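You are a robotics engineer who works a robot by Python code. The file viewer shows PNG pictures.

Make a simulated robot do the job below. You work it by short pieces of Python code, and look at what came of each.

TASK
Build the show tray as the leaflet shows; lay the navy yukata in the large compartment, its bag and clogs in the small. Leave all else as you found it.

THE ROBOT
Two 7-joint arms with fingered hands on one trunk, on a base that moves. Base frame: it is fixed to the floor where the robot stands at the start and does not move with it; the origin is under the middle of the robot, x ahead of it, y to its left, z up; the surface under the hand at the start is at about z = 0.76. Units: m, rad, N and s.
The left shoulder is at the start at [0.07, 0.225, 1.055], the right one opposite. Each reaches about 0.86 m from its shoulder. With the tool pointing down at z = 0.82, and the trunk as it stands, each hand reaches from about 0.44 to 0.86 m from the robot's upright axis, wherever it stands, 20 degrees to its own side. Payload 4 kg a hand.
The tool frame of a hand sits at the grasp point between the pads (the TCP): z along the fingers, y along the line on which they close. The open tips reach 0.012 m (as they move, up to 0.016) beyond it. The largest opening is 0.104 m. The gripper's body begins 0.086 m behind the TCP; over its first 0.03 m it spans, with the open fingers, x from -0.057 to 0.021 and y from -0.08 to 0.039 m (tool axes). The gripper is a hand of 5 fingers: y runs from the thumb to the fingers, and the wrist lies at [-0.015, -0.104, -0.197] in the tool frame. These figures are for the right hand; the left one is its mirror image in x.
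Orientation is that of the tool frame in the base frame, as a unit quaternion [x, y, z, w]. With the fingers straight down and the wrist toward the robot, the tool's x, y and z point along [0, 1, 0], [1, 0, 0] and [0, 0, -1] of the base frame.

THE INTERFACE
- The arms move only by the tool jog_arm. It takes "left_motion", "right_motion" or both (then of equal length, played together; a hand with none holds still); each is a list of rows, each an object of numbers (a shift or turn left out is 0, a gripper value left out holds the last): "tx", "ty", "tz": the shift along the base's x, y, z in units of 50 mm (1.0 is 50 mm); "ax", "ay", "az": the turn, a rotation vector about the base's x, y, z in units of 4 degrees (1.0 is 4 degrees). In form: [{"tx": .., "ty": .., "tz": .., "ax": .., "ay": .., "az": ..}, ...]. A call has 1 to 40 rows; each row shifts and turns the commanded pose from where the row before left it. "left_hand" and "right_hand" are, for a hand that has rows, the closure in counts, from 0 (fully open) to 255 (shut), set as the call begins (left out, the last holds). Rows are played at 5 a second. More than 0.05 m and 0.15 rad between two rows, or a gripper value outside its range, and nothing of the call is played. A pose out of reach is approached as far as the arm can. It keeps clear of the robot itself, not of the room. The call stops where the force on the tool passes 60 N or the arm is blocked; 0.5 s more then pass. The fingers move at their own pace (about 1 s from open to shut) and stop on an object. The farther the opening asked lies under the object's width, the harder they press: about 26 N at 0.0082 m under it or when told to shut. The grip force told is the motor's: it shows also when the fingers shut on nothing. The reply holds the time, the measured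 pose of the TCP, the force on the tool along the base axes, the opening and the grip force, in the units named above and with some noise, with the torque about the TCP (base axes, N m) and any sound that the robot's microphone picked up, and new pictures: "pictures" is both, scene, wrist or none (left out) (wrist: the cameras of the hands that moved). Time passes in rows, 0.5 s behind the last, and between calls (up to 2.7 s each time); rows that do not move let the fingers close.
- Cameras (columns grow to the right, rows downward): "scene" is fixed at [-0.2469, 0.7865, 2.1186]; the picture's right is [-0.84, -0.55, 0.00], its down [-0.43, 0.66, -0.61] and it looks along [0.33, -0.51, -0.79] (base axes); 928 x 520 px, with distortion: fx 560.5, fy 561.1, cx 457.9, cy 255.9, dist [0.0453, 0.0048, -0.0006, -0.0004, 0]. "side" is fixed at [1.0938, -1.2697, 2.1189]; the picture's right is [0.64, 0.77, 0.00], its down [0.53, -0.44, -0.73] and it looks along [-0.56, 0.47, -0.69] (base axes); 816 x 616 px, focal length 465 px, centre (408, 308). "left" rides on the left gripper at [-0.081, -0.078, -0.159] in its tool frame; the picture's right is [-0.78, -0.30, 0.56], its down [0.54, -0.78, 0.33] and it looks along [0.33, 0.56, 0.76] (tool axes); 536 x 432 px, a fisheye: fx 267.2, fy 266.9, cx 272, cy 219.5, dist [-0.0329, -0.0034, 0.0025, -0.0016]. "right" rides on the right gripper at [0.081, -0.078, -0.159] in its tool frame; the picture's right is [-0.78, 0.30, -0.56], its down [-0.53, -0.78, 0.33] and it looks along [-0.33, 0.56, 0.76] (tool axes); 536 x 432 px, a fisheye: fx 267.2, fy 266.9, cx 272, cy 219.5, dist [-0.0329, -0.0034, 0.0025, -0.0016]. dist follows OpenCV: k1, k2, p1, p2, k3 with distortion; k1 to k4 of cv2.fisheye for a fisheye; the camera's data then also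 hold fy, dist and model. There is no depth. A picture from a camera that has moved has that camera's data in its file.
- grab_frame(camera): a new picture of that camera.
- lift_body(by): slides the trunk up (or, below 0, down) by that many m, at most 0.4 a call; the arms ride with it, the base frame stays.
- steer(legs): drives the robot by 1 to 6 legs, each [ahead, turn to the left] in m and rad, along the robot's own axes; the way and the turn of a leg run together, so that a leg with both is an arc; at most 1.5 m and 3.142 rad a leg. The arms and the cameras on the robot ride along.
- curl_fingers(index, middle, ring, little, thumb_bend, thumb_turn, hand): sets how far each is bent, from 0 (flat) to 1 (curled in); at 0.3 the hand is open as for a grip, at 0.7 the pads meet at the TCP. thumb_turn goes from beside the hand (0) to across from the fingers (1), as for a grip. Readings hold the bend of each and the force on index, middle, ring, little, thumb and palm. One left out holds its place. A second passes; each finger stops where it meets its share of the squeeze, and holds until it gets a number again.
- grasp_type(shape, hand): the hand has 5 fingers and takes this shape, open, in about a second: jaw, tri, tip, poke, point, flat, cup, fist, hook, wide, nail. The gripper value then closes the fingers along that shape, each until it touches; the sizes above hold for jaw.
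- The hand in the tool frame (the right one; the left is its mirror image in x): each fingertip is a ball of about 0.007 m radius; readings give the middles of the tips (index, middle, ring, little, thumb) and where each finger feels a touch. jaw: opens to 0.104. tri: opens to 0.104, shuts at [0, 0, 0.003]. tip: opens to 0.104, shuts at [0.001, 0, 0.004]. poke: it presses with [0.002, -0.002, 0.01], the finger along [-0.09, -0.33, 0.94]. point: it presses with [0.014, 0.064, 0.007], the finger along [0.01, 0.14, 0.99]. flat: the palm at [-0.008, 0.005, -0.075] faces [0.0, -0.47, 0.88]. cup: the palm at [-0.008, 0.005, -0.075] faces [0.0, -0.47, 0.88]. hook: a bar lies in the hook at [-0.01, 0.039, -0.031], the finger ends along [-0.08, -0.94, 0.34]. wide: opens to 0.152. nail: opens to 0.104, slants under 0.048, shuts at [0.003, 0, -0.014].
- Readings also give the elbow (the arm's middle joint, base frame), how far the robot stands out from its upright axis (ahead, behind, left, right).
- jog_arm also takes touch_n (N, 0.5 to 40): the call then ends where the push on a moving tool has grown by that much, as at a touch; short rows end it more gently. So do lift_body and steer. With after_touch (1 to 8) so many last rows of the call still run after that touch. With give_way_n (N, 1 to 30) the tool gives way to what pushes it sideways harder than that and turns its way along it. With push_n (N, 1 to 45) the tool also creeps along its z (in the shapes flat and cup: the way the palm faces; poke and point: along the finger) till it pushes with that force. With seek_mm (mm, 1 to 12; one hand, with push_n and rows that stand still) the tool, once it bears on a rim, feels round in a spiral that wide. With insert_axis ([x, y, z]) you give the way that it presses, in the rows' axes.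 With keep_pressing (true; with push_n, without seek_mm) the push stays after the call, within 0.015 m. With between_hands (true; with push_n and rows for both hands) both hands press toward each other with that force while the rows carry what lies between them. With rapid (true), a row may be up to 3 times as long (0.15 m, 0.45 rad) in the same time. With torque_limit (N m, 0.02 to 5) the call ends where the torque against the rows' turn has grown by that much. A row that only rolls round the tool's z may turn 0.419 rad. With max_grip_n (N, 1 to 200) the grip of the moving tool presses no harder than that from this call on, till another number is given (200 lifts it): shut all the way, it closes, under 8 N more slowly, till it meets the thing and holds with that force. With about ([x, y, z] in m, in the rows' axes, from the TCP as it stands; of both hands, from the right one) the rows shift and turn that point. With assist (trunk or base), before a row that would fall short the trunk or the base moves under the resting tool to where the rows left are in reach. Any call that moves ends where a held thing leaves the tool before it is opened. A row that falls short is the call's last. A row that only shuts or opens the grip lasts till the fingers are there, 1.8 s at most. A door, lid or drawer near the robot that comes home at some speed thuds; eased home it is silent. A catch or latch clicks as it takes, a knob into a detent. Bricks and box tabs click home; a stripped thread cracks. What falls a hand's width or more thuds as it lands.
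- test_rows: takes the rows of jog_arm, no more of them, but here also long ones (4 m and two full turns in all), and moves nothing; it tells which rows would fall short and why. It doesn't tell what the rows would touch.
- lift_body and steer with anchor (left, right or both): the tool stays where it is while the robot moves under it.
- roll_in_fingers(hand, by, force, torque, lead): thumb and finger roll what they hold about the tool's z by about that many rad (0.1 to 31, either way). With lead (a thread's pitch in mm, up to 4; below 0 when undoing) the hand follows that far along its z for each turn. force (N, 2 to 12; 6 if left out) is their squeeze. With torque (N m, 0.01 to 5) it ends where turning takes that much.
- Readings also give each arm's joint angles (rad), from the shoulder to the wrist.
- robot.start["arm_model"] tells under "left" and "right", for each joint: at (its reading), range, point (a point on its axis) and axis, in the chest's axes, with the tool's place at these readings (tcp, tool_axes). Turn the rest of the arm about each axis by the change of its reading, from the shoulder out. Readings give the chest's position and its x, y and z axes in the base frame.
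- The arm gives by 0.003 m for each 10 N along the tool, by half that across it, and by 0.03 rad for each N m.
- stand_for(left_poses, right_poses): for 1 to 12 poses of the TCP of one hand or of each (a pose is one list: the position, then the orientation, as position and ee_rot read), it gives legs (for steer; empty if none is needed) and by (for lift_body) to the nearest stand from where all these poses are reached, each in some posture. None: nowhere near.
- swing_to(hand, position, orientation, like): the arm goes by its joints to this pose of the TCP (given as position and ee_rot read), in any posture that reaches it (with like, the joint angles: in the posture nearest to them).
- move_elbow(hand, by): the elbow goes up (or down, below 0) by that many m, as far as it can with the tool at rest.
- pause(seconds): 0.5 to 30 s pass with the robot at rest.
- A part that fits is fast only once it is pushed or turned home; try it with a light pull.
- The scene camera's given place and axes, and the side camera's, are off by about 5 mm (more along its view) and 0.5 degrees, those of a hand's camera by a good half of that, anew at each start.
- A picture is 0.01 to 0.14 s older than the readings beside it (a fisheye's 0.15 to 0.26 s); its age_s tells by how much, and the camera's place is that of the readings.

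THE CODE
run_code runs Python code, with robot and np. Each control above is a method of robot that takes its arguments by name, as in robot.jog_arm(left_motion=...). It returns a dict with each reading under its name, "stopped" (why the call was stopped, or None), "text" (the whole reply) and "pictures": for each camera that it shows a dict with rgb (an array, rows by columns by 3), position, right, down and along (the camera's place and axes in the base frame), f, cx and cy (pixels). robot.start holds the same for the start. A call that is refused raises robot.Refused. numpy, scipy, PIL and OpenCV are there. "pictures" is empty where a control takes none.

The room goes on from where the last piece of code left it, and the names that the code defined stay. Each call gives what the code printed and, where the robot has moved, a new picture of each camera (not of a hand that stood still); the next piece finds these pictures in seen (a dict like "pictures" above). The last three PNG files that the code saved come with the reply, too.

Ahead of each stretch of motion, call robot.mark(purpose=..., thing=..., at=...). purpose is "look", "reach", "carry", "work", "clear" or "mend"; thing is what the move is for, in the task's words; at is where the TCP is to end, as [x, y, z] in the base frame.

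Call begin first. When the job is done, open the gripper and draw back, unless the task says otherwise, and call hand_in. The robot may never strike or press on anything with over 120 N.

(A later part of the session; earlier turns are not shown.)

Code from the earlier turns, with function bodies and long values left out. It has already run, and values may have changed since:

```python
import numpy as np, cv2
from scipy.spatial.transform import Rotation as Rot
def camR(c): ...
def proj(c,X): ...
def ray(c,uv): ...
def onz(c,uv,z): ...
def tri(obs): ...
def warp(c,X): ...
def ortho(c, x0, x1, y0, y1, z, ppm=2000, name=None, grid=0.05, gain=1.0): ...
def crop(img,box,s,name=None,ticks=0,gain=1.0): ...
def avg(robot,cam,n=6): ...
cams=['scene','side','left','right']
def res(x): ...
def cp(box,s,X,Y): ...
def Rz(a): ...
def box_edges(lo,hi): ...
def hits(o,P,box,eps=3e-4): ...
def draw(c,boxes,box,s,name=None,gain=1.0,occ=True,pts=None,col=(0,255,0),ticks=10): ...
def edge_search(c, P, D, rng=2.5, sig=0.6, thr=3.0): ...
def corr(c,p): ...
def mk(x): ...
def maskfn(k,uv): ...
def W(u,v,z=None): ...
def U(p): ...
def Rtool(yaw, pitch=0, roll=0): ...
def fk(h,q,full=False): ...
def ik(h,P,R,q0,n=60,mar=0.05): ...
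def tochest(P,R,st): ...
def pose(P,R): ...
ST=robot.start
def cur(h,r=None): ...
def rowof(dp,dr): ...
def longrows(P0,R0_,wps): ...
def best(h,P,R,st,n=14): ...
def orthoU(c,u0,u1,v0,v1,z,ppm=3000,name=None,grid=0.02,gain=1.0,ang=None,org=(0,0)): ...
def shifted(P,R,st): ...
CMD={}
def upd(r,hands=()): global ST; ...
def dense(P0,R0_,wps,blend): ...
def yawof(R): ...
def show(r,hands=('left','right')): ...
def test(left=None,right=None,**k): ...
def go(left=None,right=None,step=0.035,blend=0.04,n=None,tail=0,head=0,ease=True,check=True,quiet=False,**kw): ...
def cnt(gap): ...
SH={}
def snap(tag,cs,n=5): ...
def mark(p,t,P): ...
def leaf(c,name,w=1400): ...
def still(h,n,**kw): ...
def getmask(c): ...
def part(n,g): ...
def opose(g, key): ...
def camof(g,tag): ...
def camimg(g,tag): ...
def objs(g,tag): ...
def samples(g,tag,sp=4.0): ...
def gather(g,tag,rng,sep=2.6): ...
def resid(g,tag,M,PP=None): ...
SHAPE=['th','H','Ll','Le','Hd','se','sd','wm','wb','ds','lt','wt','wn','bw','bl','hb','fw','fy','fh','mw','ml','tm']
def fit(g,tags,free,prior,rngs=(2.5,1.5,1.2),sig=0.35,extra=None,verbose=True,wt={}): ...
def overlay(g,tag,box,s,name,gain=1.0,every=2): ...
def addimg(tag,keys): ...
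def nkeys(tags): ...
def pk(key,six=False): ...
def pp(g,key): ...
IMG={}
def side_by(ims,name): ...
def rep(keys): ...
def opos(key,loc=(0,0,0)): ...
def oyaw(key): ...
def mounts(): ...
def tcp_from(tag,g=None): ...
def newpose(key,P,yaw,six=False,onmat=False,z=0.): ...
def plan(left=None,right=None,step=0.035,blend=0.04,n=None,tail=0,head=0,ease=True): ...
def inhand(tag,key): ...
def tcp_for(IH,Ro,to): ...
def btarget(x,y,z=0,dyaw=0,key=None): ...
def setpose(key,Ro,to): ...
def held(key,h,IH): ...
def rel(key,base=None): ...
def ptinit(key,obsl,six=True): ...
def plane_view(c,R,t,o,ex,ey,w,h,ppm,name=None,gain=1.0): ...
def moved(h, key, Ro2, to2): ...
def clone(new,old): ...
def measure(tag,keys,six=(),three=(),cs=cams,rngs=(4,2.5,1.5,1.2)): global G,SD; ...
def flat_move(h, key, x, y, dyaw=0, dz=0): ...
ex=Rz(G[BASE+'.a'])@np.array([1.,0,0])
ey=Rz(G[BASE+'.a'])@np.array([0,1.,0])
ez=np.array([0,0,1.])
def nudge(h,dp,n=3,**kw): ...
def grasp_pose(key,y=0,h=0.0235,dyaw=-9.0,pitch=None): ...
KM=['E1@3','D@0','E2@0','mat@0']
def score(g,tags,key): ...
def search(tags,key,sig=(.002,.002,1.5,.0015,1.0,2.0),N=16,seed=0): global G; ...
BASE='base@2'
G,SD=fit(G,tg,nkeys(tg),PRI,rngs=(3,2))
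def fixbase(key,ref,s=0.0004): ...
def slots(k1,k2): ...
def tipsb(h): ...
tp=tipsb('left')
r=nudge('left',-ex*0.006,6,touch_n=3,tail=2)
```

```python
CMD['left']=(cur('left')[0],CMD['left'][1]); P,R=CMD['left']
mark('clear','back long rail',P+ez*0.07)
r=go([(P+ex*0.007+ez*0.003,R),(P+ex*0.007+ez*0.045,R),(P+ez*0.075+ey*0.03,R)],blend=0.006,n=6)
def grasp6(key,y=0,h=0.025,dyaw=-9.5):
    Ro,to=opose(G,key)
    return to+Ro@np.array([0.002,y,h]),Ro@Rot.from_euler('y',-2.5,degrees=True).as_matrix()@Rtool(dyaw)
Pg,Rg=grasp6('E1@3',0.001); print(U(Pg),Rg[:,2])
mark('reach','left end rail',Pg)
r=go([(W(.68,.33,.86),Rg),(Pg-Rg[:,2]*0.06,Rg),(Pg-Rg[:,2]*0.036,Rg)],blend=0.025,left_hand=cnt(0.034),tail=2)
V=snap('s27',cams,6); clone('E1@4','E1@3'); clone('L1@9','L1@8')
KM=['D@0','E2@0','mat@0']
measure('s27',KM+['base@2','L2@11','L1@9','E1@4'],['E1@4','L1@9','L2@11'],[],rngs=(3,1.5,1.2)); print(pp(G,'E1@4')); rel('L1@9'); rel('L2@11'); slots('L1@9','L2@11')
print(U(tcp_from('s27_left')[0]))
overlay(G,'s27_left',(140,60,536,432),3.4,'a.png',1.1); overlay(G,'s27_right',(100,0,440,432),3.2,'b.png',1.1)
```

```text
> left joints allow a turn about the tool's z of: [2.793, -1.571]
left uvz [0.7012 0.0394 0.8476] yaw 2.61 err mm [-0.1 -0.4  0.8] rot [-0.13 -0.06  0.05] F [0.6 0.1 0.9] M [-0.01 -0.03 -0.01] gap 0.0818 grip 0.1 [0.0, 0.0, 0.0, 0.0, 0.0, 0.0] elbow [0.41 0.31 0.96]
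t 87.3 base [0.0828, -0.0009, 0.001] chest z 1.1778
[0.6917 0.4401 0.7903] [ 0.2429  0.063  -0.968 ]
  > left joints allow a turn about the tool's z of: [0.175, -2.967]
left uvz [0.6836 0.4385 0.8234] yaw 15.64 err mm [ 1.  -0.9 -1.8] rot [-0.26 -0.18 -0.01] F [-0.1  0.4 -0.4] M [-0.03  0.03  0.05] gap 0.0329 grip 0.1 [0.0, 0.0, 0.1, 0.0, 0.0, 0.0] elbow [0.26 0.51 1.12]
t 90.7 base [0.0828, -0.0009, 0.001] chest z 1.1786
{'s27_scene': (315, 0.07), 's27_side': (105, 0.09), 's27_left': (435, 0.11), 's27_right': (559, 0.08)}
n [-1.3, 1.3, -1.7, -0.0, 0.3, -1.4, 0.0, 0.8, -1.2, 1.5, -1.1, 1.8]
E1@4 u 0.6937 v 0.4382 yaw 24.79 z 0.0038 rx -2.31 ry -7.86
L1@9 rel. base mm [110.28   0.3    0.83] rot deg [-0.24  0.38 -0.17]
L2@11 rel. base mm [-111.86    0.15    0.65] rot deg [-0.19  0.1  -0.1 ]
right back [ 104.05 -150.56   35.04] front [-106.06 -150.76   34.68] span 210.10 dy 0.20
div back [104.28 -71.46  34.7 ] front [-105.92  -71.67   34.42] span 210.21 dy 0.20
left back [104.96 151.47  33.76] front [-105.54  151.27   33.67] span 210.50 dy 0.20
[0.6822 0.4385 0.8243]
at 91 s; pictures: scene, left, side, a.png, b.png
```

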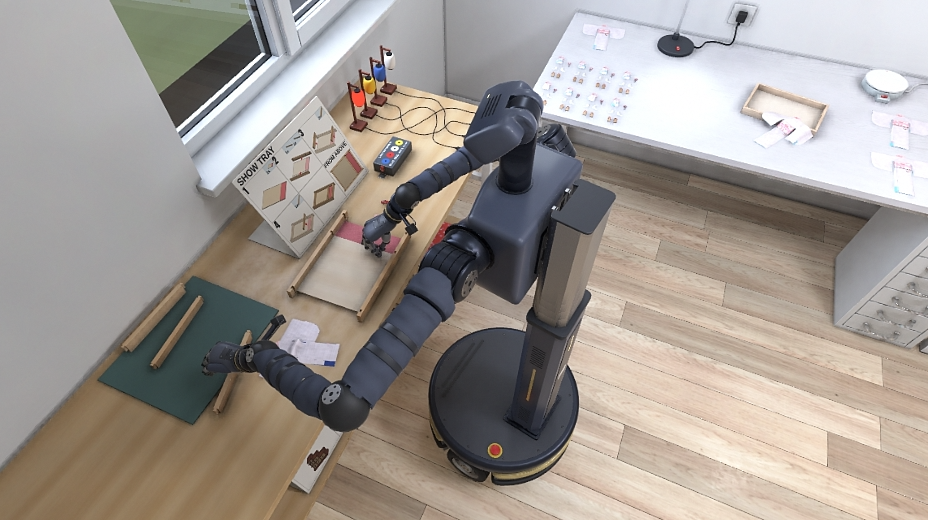

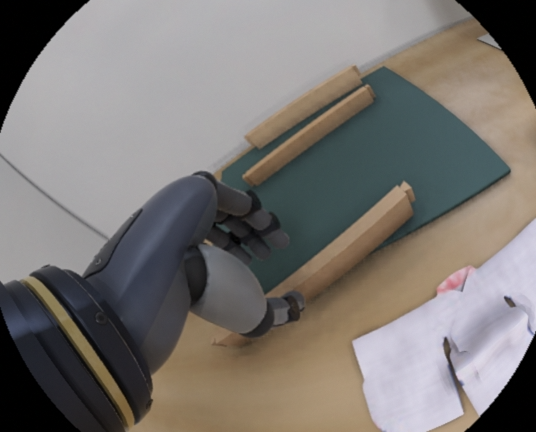

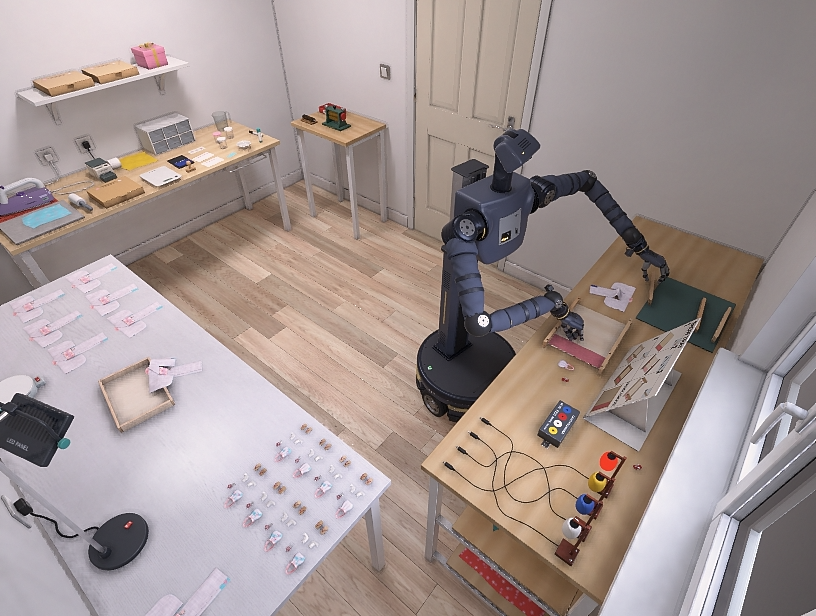

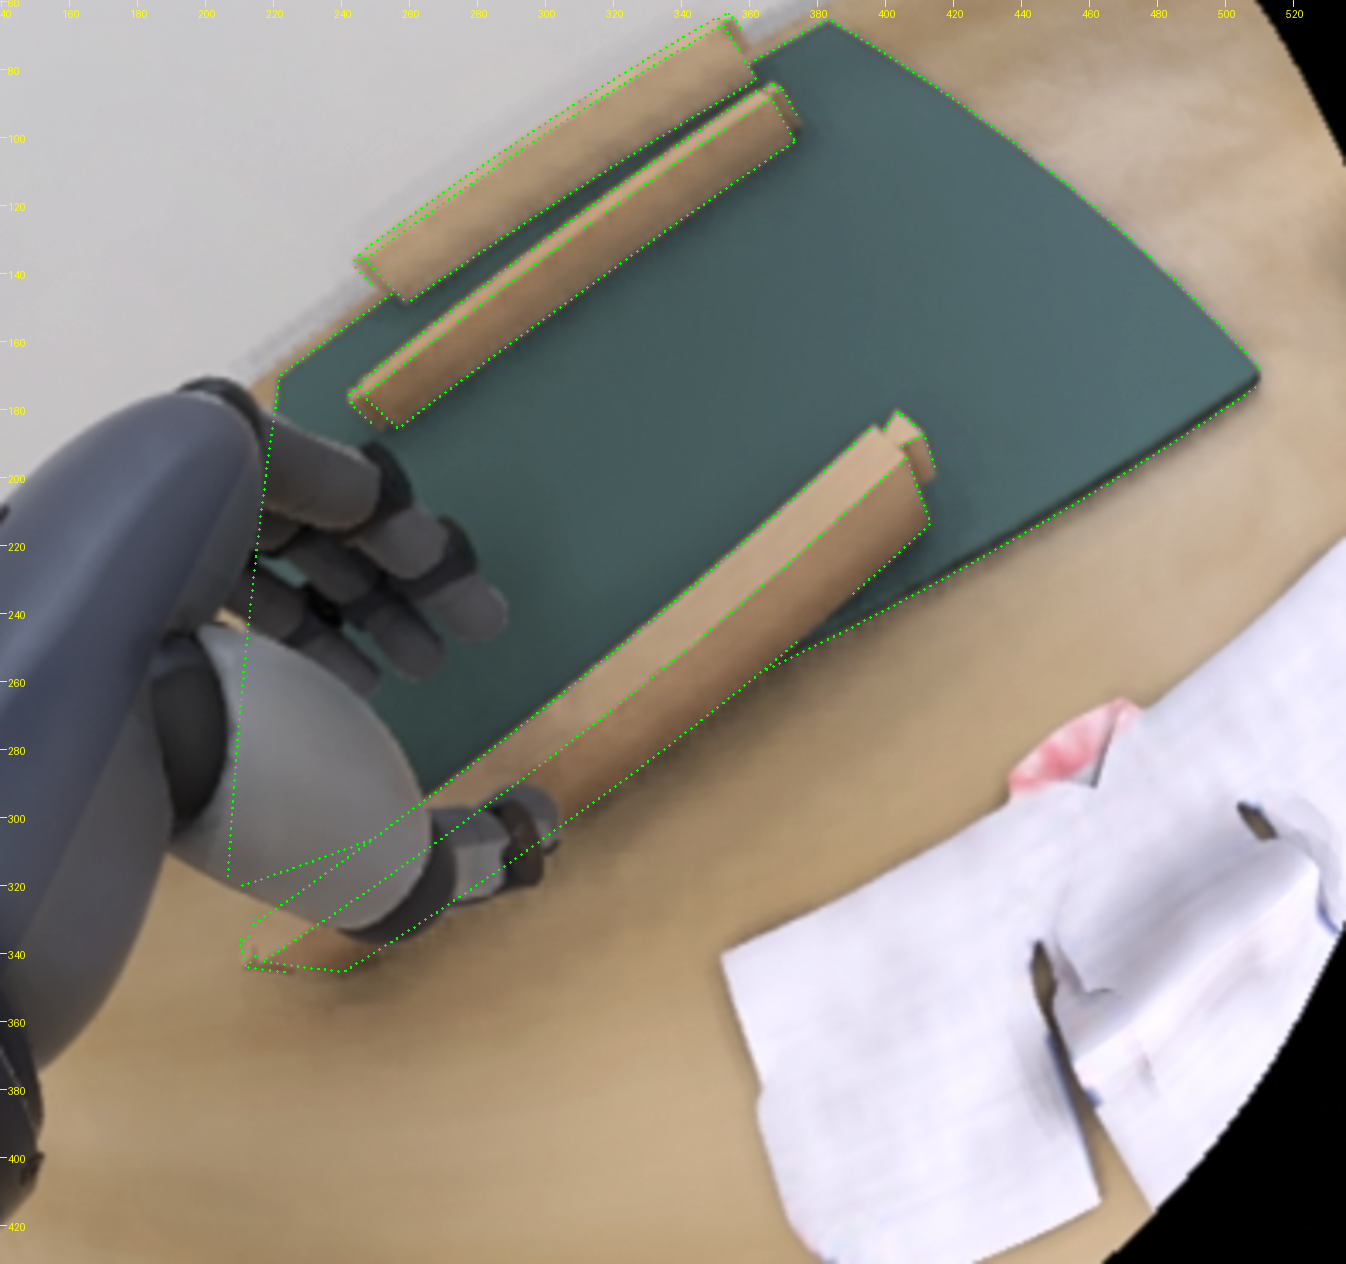

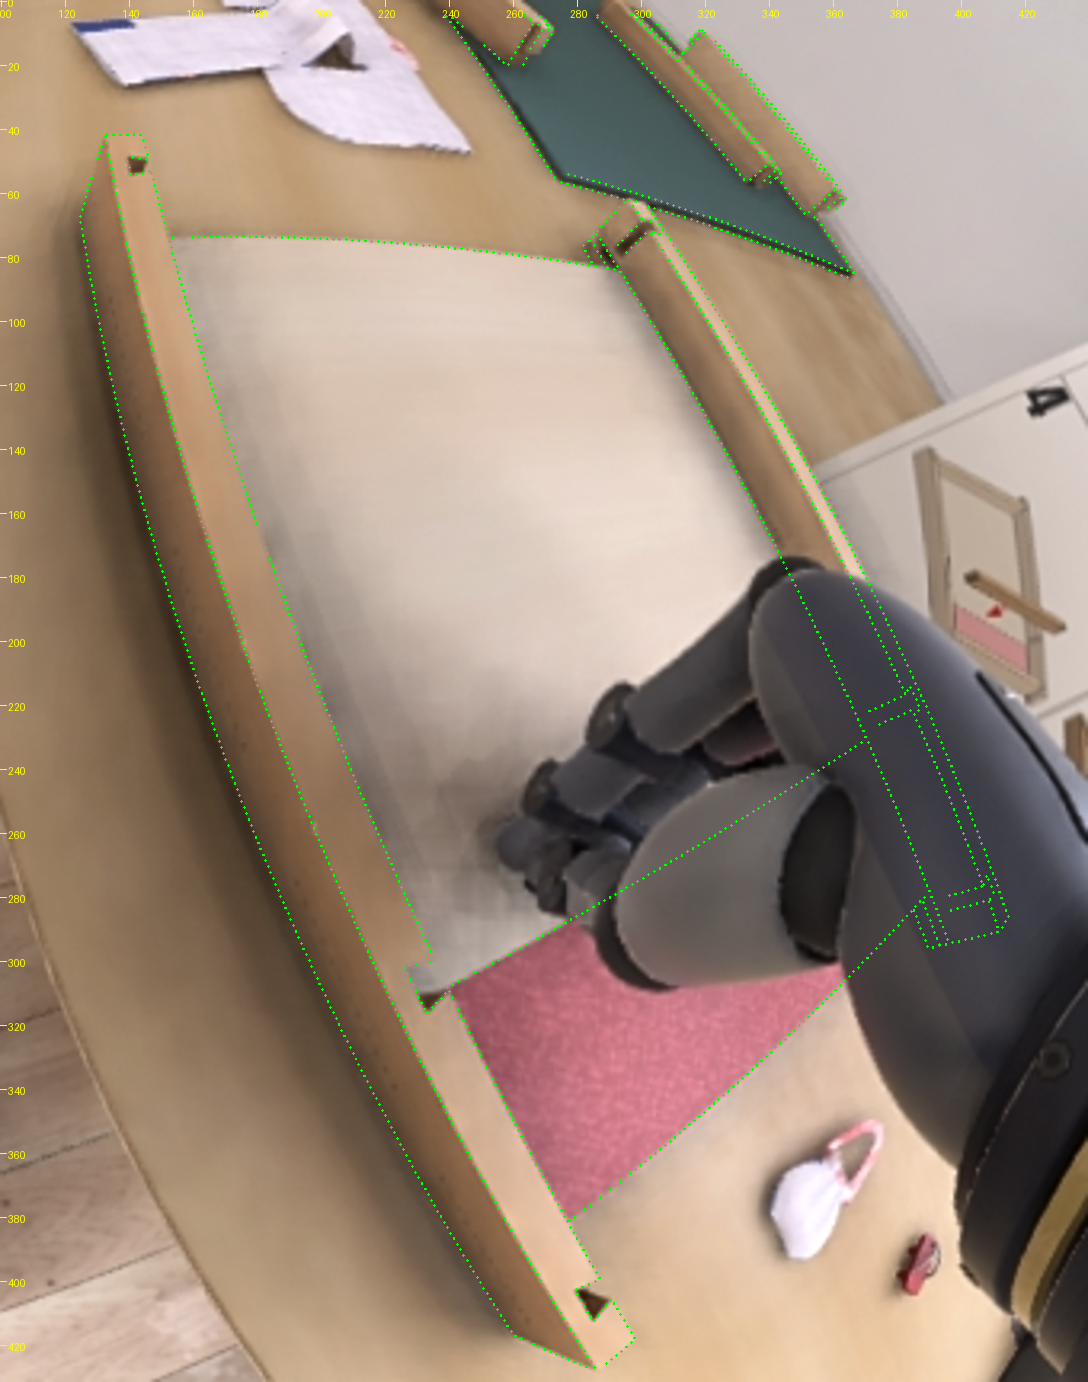

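```python
import inspect
import os
snap('s28',['scene','side','left','right'],5)
print(cams, IMG.get('s27_left'), BASE, KM)
for k in ['E1@4','E2@0','D@0','L1@9','L2@11']: print(pp(G,k))
print({k:round(G[k]*1000,2) for k in SHAPE})
print(CMD)
print(cur('left'),cur('right'))
from PIL import Image
a=Image.fromarray(SH['s28_scene']['rgb'].astype(np.uint8)); a.resize((1392,780),Image.LANCZOS).save('a.png')
b=Image.fromarray(SH['s28_left']['rgb'].astype(np.uint8)); c=Image.fromarray(SH['s28_right']['rgb'].astype(np.uint8))
im=Image.new('RGB',(1072*3//2,432*3//2)); im.paste(b.resize((804,648),Image.LANCZOS),(0,0)); im.paste(c.resize((804,648),Image.LANCZOS),(804,0)); im.save('b.png')
Image.fromarray(SH['s28_side']['rgb'].astype(np.uint8)).resize((1224,924),Image.LANCZOS).save('c.png')
```

```text
['scene', 'side', 'left', 'right'] ['D@0', 'E2@0', 'mat@0', 'base@2', 'L2@11', 'L1@9', 'E1@4'] base@2 ['D@0', 'E2@0', 'mat@0']
E1@4 u 0.6937 v 0.4382 yaw 24.79 z 0.0038 rx -2.31 ry -7.86
E2@0 u 0.9872 v 0.3870 yaw 9.83
D@0 u 0.9038 v 0.3973 yaw 17.44
L1@9 u 0.7007 v 0.0110 yaw 11.83 z 0.0008 rx -0.24 ry 0.38
L2@11 u 0.4787 v 0.0041 yaw 11.90 z 0.0007 rx -0.19 ry 0.10
{'g0': 5.6, 'g1': 10.1, 'th': np.float64(11.96), 'H': np.float64(33.53), 'Ll': np.float64(335.64), 'Le': np.float64(210.27), 'Hd': np.float64(23.04), 'se': np.float64(151.01), 'sd': np.float64(-71.92), 'wm': np.float64(6.16), 'wb': np.float64(9.94), 'ds': np.float64(6.47), 'lt': np.float64(6.93), 'wt': np.float64(9.0), 'wn': np.float64(6.02), 'bw': np.float64(218.9), 'bl': np.float64(289.34), 'hb': np.float64(9.74), 'fw': np.float64(209.38), 'fy': np.float64(-78.15), 'fh': np.float64(0.45), 'mw': np.float64(299.43), 'ml': np.float64(357.92), 'tm': np.float64(6.19)}
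{'left': (array([0.5936, 0.5539, 0.8252]), array([[-0.2675,  0.9324,  0.2429],
       [ 0.9636,  0.26  ,  0.063 ],
       [-0.0044,  0.2509, -0.968 ]])), 'right': (array([0.5318, 0.0395, 0.7803]), array([[-0.788 ,  0.6157,  0.    ],
       [ 0.6157,  0.788 ,  0.    ],
       [ 0.    ,  0.    , -1.    ]]))}
(array([0.5947, 0.5532, 0.8234]), array([[-0.2672,  0.9315,  0.2467],
       [ 0.9636,  0.2607,  0.0592],
       [-0.0092,  0.2535, -0.9673]])) (array([0.5316, 0.0397, 0.7802]), array([[-0.7889,  0.6145,  0.0077],
       [ 0.6146,  0.7888,  0.01  ],
       [ 0.0001,  0.0126, -0.9999]]))
at 91 s; pictures: a.png, b.png, c.png
```

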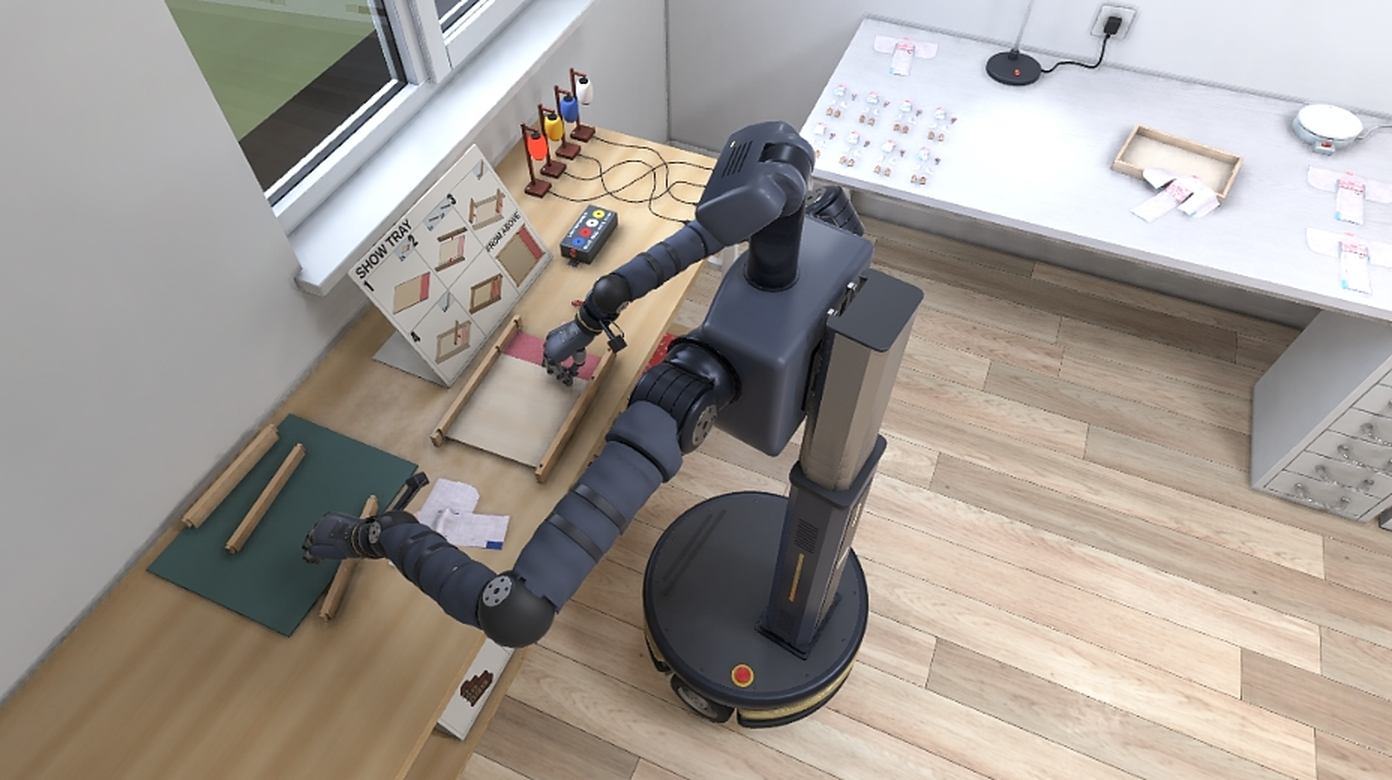

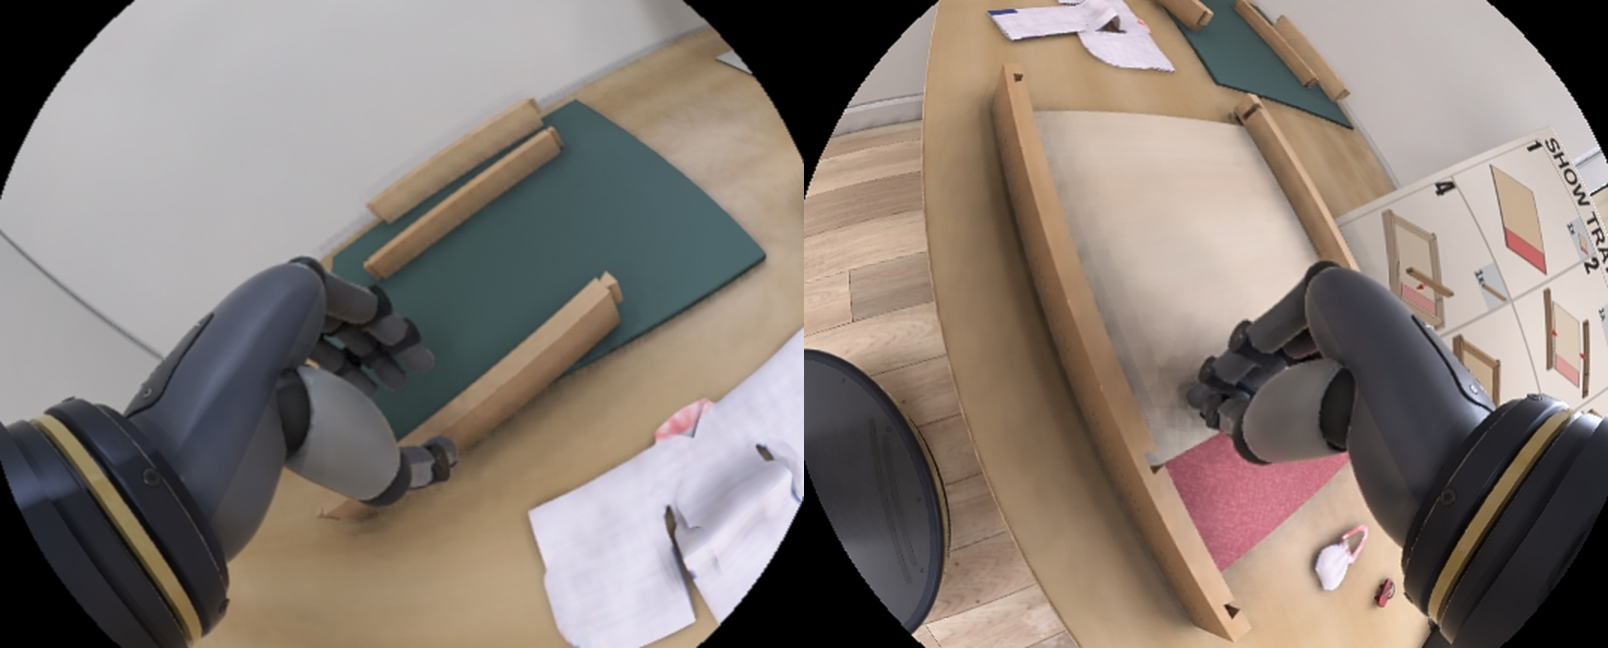

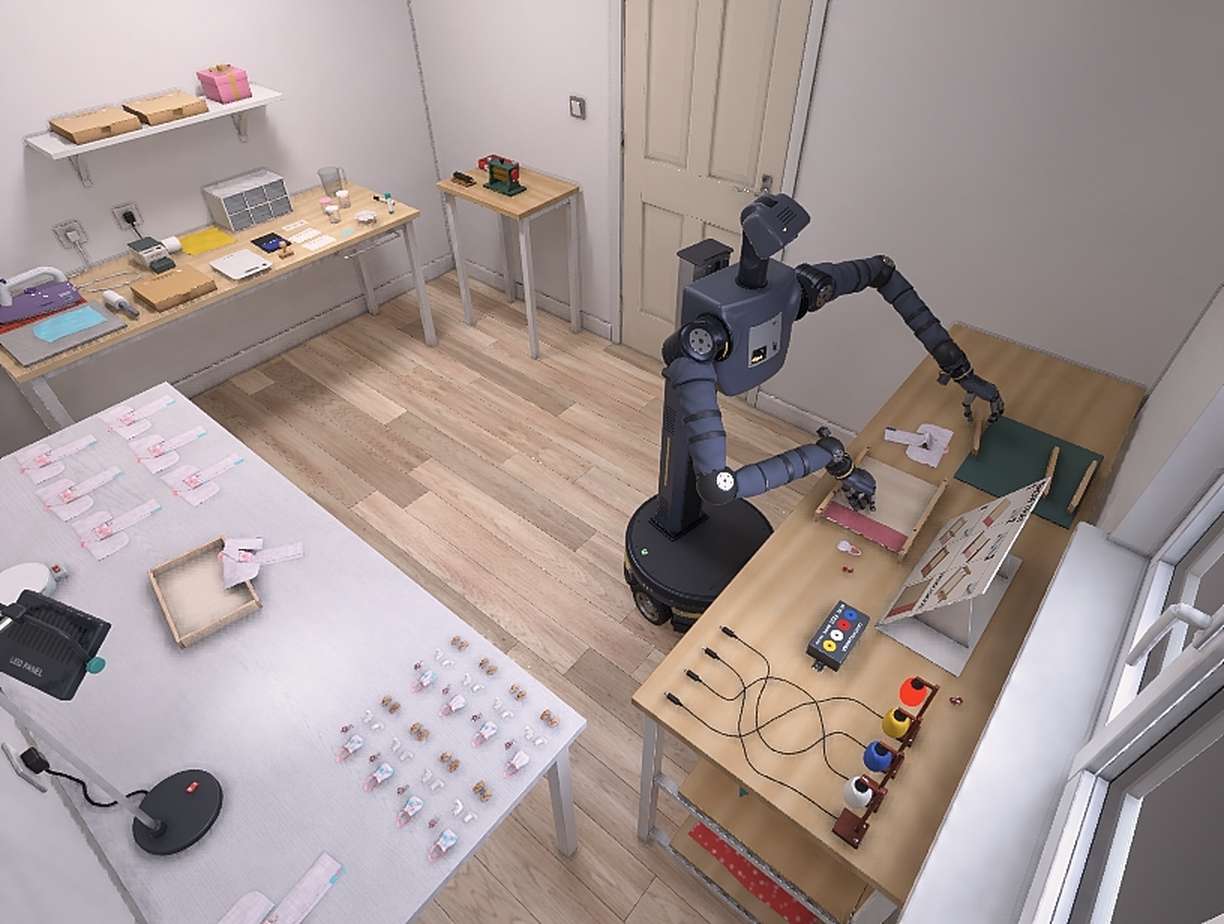

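```python
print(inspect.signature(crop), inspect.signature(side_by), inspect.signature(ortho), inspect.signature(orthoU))
measure('s28',KM+[BASE,'L2@11','L1@9','E1@4'],six=['E1@4'])
print(pp(G,'E1@4'))
overlay(G,'s28_left',(190,150,450,370),4,'a.png')
i1=crop(SH['s28_side'],(80,100,290,230),5,None,20,1.0); i2=crop(SH['s28_scene'],(260,400,360,510),6,None,20,1.0)
i1.save('b.png'); i2.save('c.png')
```

```text
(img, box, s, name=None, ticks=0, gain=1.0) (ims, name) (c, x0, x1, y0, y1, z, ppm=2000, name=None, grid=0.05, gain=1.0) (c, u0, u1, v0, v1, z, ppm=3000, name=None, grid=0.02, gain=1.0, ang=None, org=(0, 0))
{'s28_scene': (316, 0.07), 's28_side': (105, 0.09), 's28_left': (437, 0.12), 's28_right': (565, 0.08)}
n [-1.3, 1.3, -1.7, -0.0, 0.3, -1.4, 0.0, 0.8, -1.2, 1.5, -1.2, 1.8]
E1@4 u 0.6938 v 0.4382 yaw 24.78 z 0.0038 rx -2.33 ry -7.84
at 91 s; pictures: a.png, b.png, c.png
```

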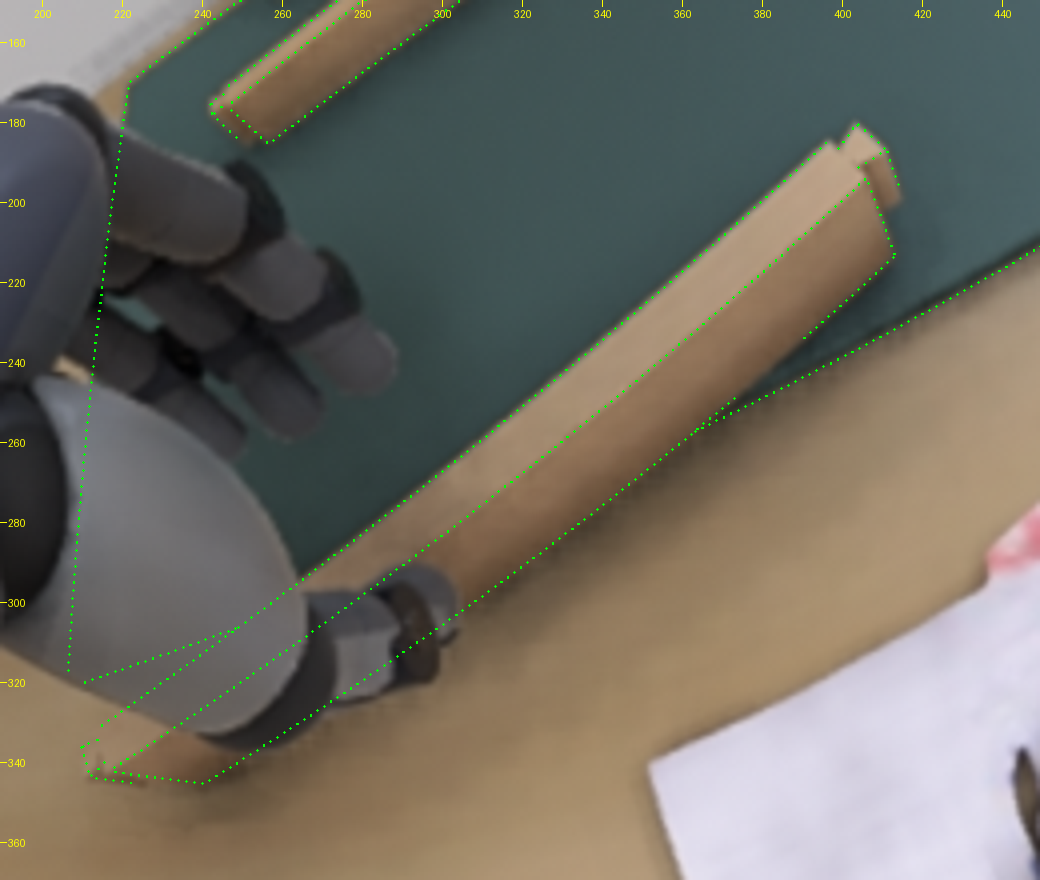

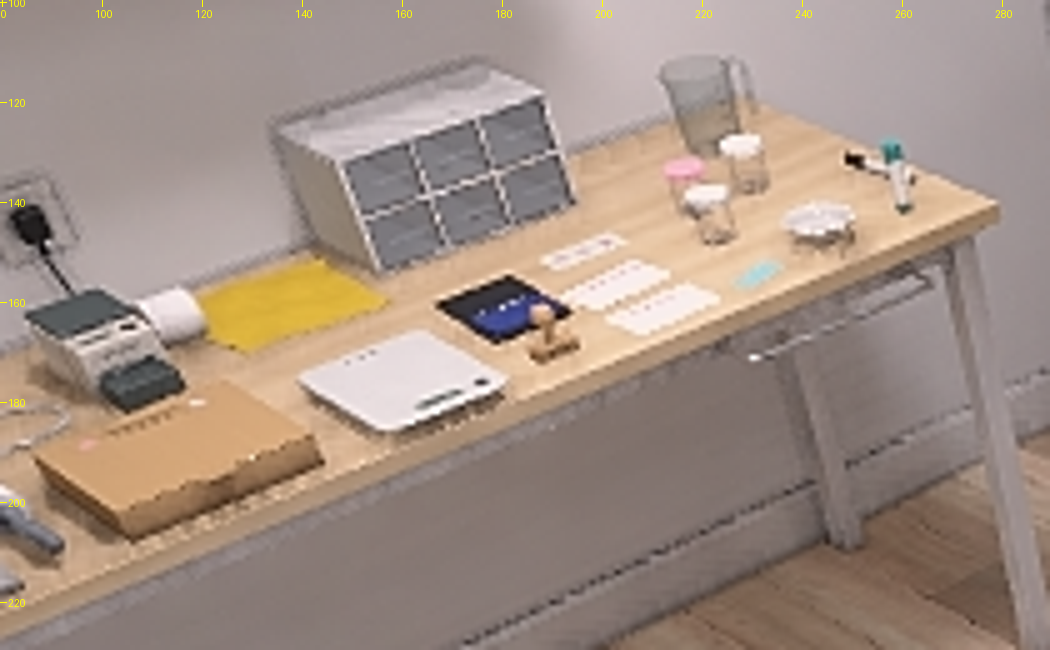

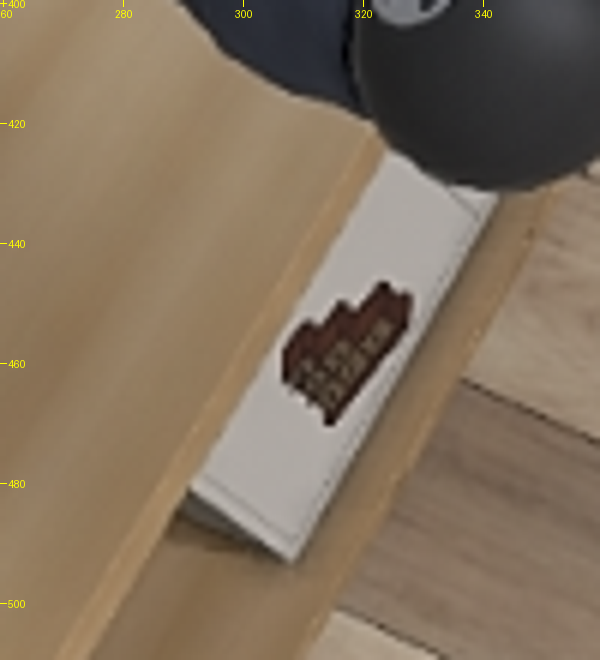

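```python
Pg,Rg=grasp6('E1@4',0.001)
print(U(Pg), CMD['left'][0]-Pg, np.degrees(Rot.from_matrix(Rg@CMD['left'][1].T).as_rotvec()))
mark('reach','end rail',Pg)
r=go(left=[(Pg,Rg)],n=4,tail=1)
r=still('left',5,left_hand=255)
print(r['text'])
```

```text
[0.6919 0.4398 0.7877] [-0.009  -0.002   0.0374] [-1.3755  3.7178 -0.2674]
  > left joints allow a turn about the tool's z of: [0.175, -2.967]
left uvz [0.6919 0.4374 0.7861] yaw 15.66 err mm [-0.  -2.4 -1.6] rot [-0.05 -0.3   0.26] F [ 0.3  0.4 -0.6] M [-0.03  0.04  0.01] gap 0.0329 grip 0.0 [0.0, 0.0, 0.0, 0.0, 0.0, 0.0] elbow [0.27 0.5  1.08]
t 92.1 base [0.0828, -0.0009, 0.001] chest z 1.1785
  > left joints allow a turn about the tool's z of: [0.175, -2.967]
left uvz [0.6919 0.4373 0.7863] yaw 15.76 err mm [ 0.1 -2.5 -1.4] rot [-0.14 -0.39  0.34] F [ 0.2 -0.2  0.1] M [0.   0.   0.01] gap 0.0032 grip 25.8 [15.5, 6.1, 2.6, 0.3, 24.6, 0.1] elbow [0.27 0.5  1.08]
t 94.5 base [0.0828, -0.0009, 0.001] chest z 1.1786
time: 94.5
left_position: [0.6031, 0.5534, 0.7863]
left_ee_rot: [0.601, 0.793, 0.072, 0.063]
left_wrist_force: [0.2, -0.2, 0.1]
left_mean force: [-0.01, -0.12, 0.11]
left_moment: [0.0, 0.0, 0.01]
left_finger_gap: 0.0032
left_gripper_force: 25.8
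left_shape: jaw
left_bend: [0.68, 0.7, 0.71, 0.72, 0.65, 1.0]
left_finger forces: [15.5, 6.1, 2.6, 0.3, 24.6, 0.1]
left_fingertips: [[-0.0078, 0.008, 0.0034], [0.0116, 0.0061, 0.0032], [0.0277, 0.0039, -0.0005], [0.0421, 0.003, -0.0126], [-0.0016, -0.0137, 0.0034]]
left_touch: [[-0.0091, 0.0055, 0.0041], [0.01, 0.0023, 0.003], [0.0274, -0.0006, -0.0001], -, [-0.0016, -0.0093, 0.0026]]
left_joint angles: [0.133, 1.302, -0.532, 1.518, 0.675, -0.449, 0.838]
left_elbow: [0.1808, 0.5387, 1.0829]
right_position: [0.5316, 0.0397, 0.7802]
right_ee_rot: [0.325, 0.946, 0.006, 0.002]
right_wrist_force: [0.0, -1.0, 15.7]
right_mean force: [0.69, -0.68, 15.84]
right_still pressing with: 16
right_moment: [0.06, 0.05, 0.0]
right_finger_gap: 0.0
right_gripper_force: 26.1
right_shape: jaw
right_bend: [0.71, 0.71, 0.71, 0.46, 0.74, 1.0]
right_finger forces: [0.0, 0.0, 0.0, 0.1, 0.1, 0.1]
right_fingertips: [[0.0061, 0.0008, 0.0023], [-0.0121, 0.0021, 0.0033], [-0.0272, 0.0037, -0.0002], [-0.043, 0.0406, -0.0109], [-0.0032, -0.0002, 0.0005]]
right_joint angles: [0.873, 0.449, -1.396, 1.833, 0.635, -0.99, 0.503]
right_elbow: [0.3869, -0.3522, 0.9833]
left joints allow a turn about the tool's z of: [0.175, -2.967]
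trunk travel left (down, up): [-0.672, 0.268]
robot x, y, heading: [0.0828, -0.0009, 0.001]
stands out: [0.562, 0.27, 0.618, 0.415]
chest position: [0.0782, -0.0001, 1.1786]
chest axes: [[1.0, 0.0, 0.0012], [0.0, 1.0, 0.0001], [-0.0012, -0.0001, 1.0]]
at 95 s; pictures: scene, left, side
```

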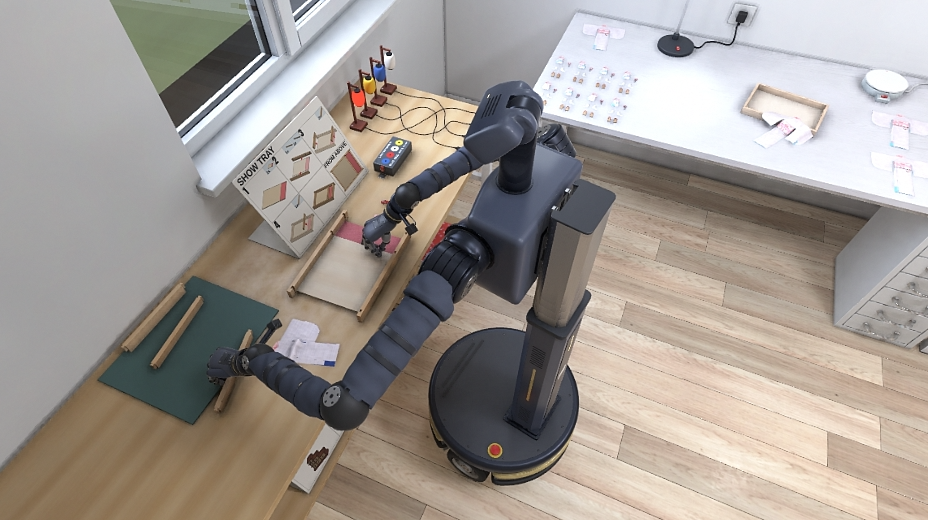

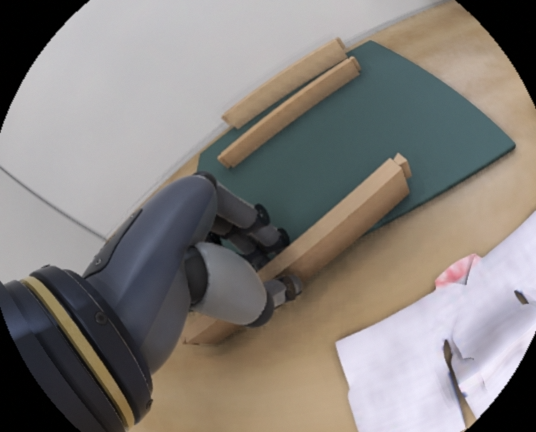

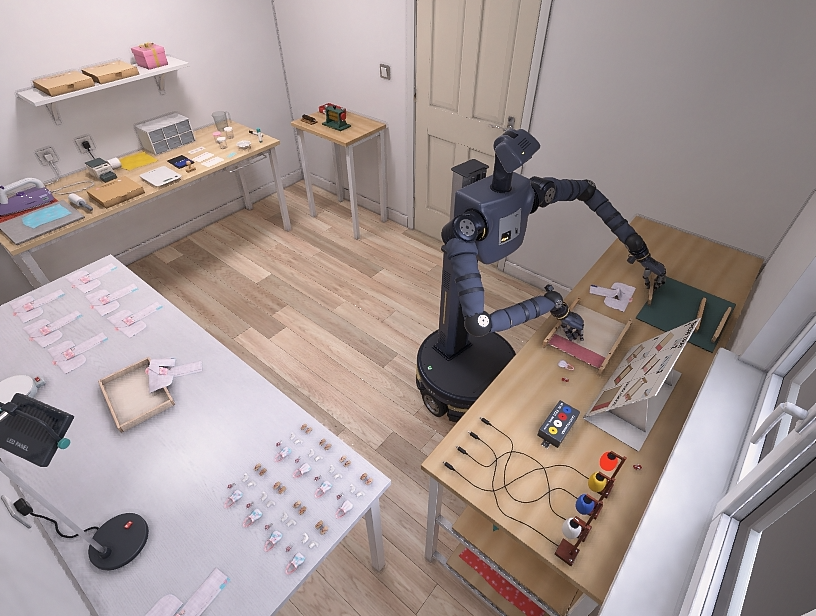

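```python
snap('s29',['scene','side','left','right'],5)
clone('E1@5','E1@4')
ks=KM+[BASE,'L2@11','L1@9','E1@5']
for c in cams: addimg('s29_'+c,ks)
search(['s29_scene','s29_side','s29_left'],'E1@5',N=12)
measure('s29',ks,six=['E1@5'])
print(pp(G,'E1@5'))
IH=inhand('s29_left','E1@5'); print(IH[0]*1000, IH[1])
overlay(G,'s29_left',(170,130,440,370),4,'a.png')
overlay(G,'s29_scene',(190,310,290,430),7,'b.png')
```

```text
scores [148, 148, 146, 146, 145, 121, 121, 118, 118, 117, 117, 49]
{'s29_scene': (314, 0.07), 's29_side': (102, 0.09), 's29_left': (423, 0.12), 's29_right': (567, 0.07)}
n [-0.3, 1.7, -1.8, 0.3, 0.0, -0.3, -0.0, 0.7, -1.2, 1.5, -1.4, 2.0]
E1@5 u 0.6924 v 0.4360 yaw 24.88 z 0.0045 rx -1.83 ry -8.13
[-2.5027 -2.7964 23.9341] [[ 0.1603  0.9871 -0.005 ]
 [ 0.9861 -0.1599  0.0454]
 [ 0.044  -0.0122 -0.999 ]]
at 95 s; pictures: a.png, b.png
```

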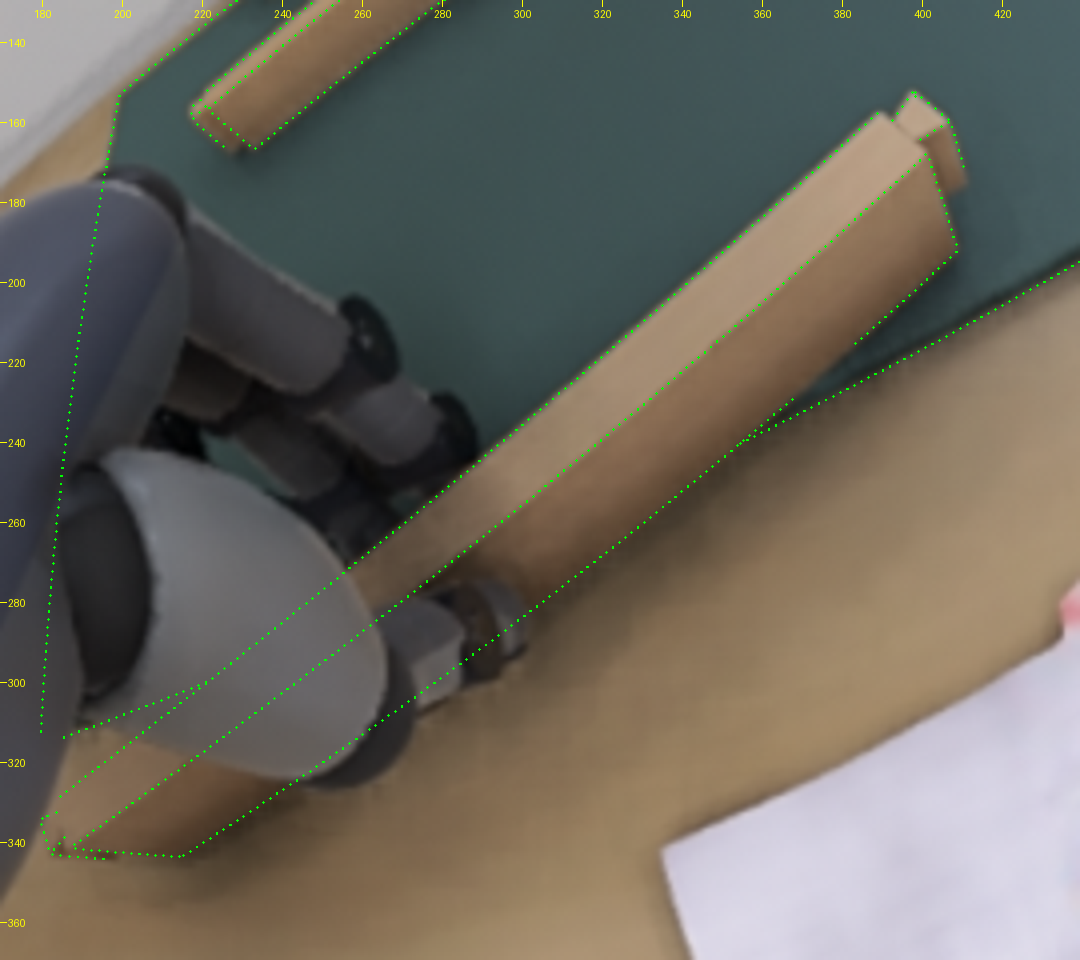

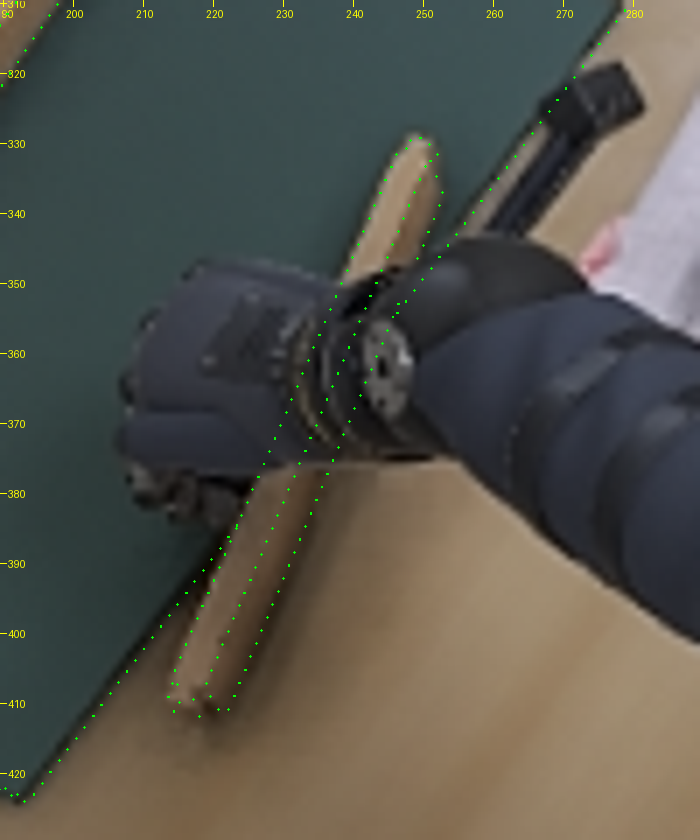

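```python
slots('L1@9','L2@11')
Ro,to=btarget(-0.0005,0.1512,0.046,-90)
Pt,Rt=tcp_for(IH,Ro,to)
P0,R0=CMD['left']
P1=P0+np.array([0,0,0.045])
Pm=Pt+np.array([0,0.03,0.022])
print(U(Pt))
from scipy.spatial.transform import Slerp
sl=Slerp([0,1],Rot.from_matrix([R0,Rt]))
way=[(P1,sl(0.05).as_matrix()),(Pm,sl(0.95).as_matrix()),(Pt,Rt)]
print(test(left=way))
```

```text
right back [ 104.05 -150.56   35.04] front [-106.06 -150.76   34.68] span 210.10 dy 0.20
div back [104.28 -71.46  34.7 ] front [-105.92  -71.67   34.42] span 210.21 dy 0.20
left back [104.96 151.47  33.76] front [-105.54  151.27   33.67] span 210.50 dy 0.20
[0.5878 0.1564 0.829 ]
every row is in reach
at 95 s; pictures: scene, side
```

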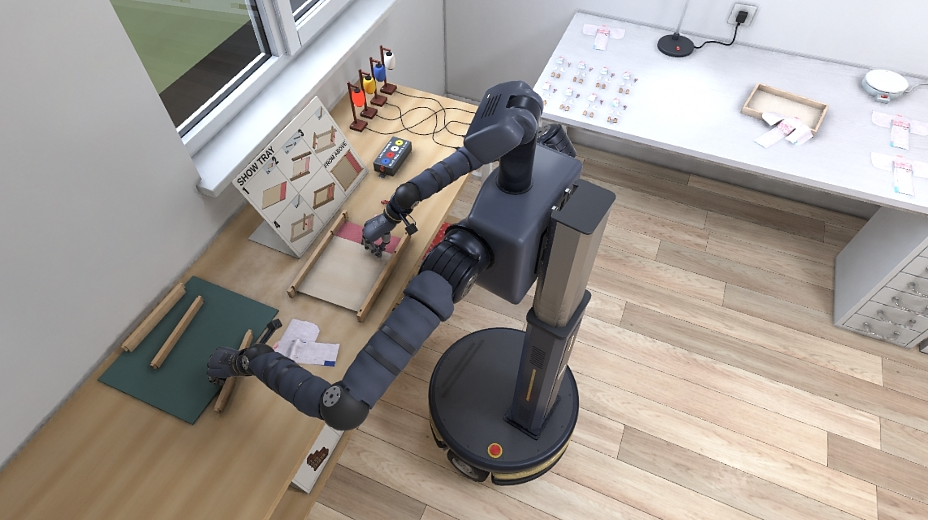

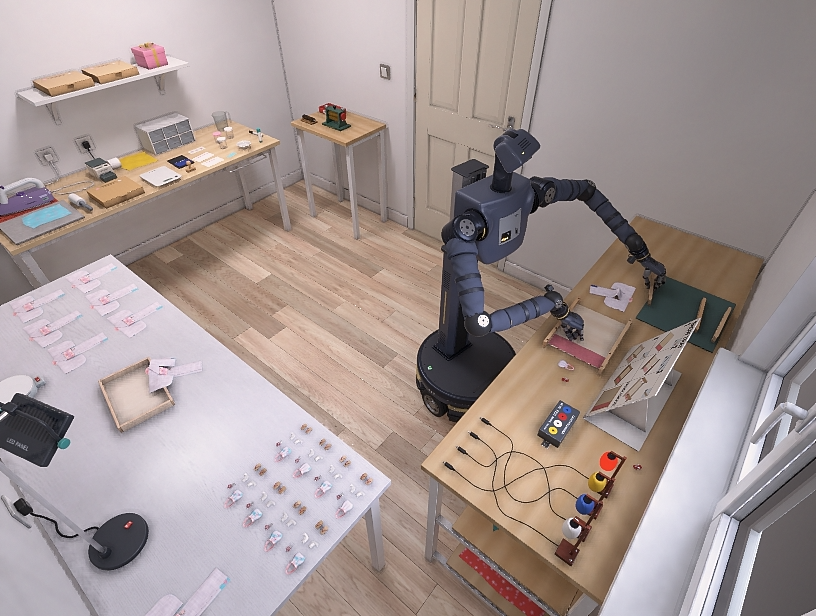

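```python
mark('carry','end rail',Pt)
r=go(left=way,tail=3,step=0.03)
snap('s30',['scene','side','left','right'],5)
clone('E1@6','E1@5'); held('E1@6','left',IH)
clone('L1@10','L1@9'); clone('L2@12','L2@11')
ks=KM+[BASE,'L2@12','L1@10','E1@6']
for c in cams: addimg('s30_'+c,ks)
measure('s30',ks,six=['E1@6'])
rel('E1@6')
a=overlay(G,'s30_left',(100,60,500,400),3,'a.png')
overlay(G,'s30_right',(100,0,400,200),4,'b.png')
overlay(G,'s30_scene',(270,230,400,340),7,'c.png')
```

```text
> left joints allow a turn about the tool's z of: [2.269, -2.443]
left uvz [0.5875 0.1557 0.829 ] yaw -87.01 err mm [-0.3 -0.7 -0. ] rot [-0.38 -0.05  0.2 ] F [ 0.2  0.2 -0.3] M [0.03 0.   0.  ] gap 0.0027 grip 26.3 [15.3, 6.1, 4.9, 0.1, 26.1, 0.1] elbow [0.36 0.44 1.03]
t 100.0 base [0.0828, -0.0009, 0.001] chest z 1.1759
{'s30_scene': (273, 0.07), 's30_side': (101, 0.09), 's30_left': (393, 0.14), 's30_right': (592, 0.08)}
n [-1.8, 0.6, 0.7, -0.0, 1.0, 1.3, -0.0, 0.7, -1.3, 1.7, -1.6, 1.9]
E1@6 rel. base mm [  0.06 150.15  46.45] rot deg [ -0.21   0.22 -90.42]
at 100 s; pictures: scene, left, side, a.png, b.png, c.png
```

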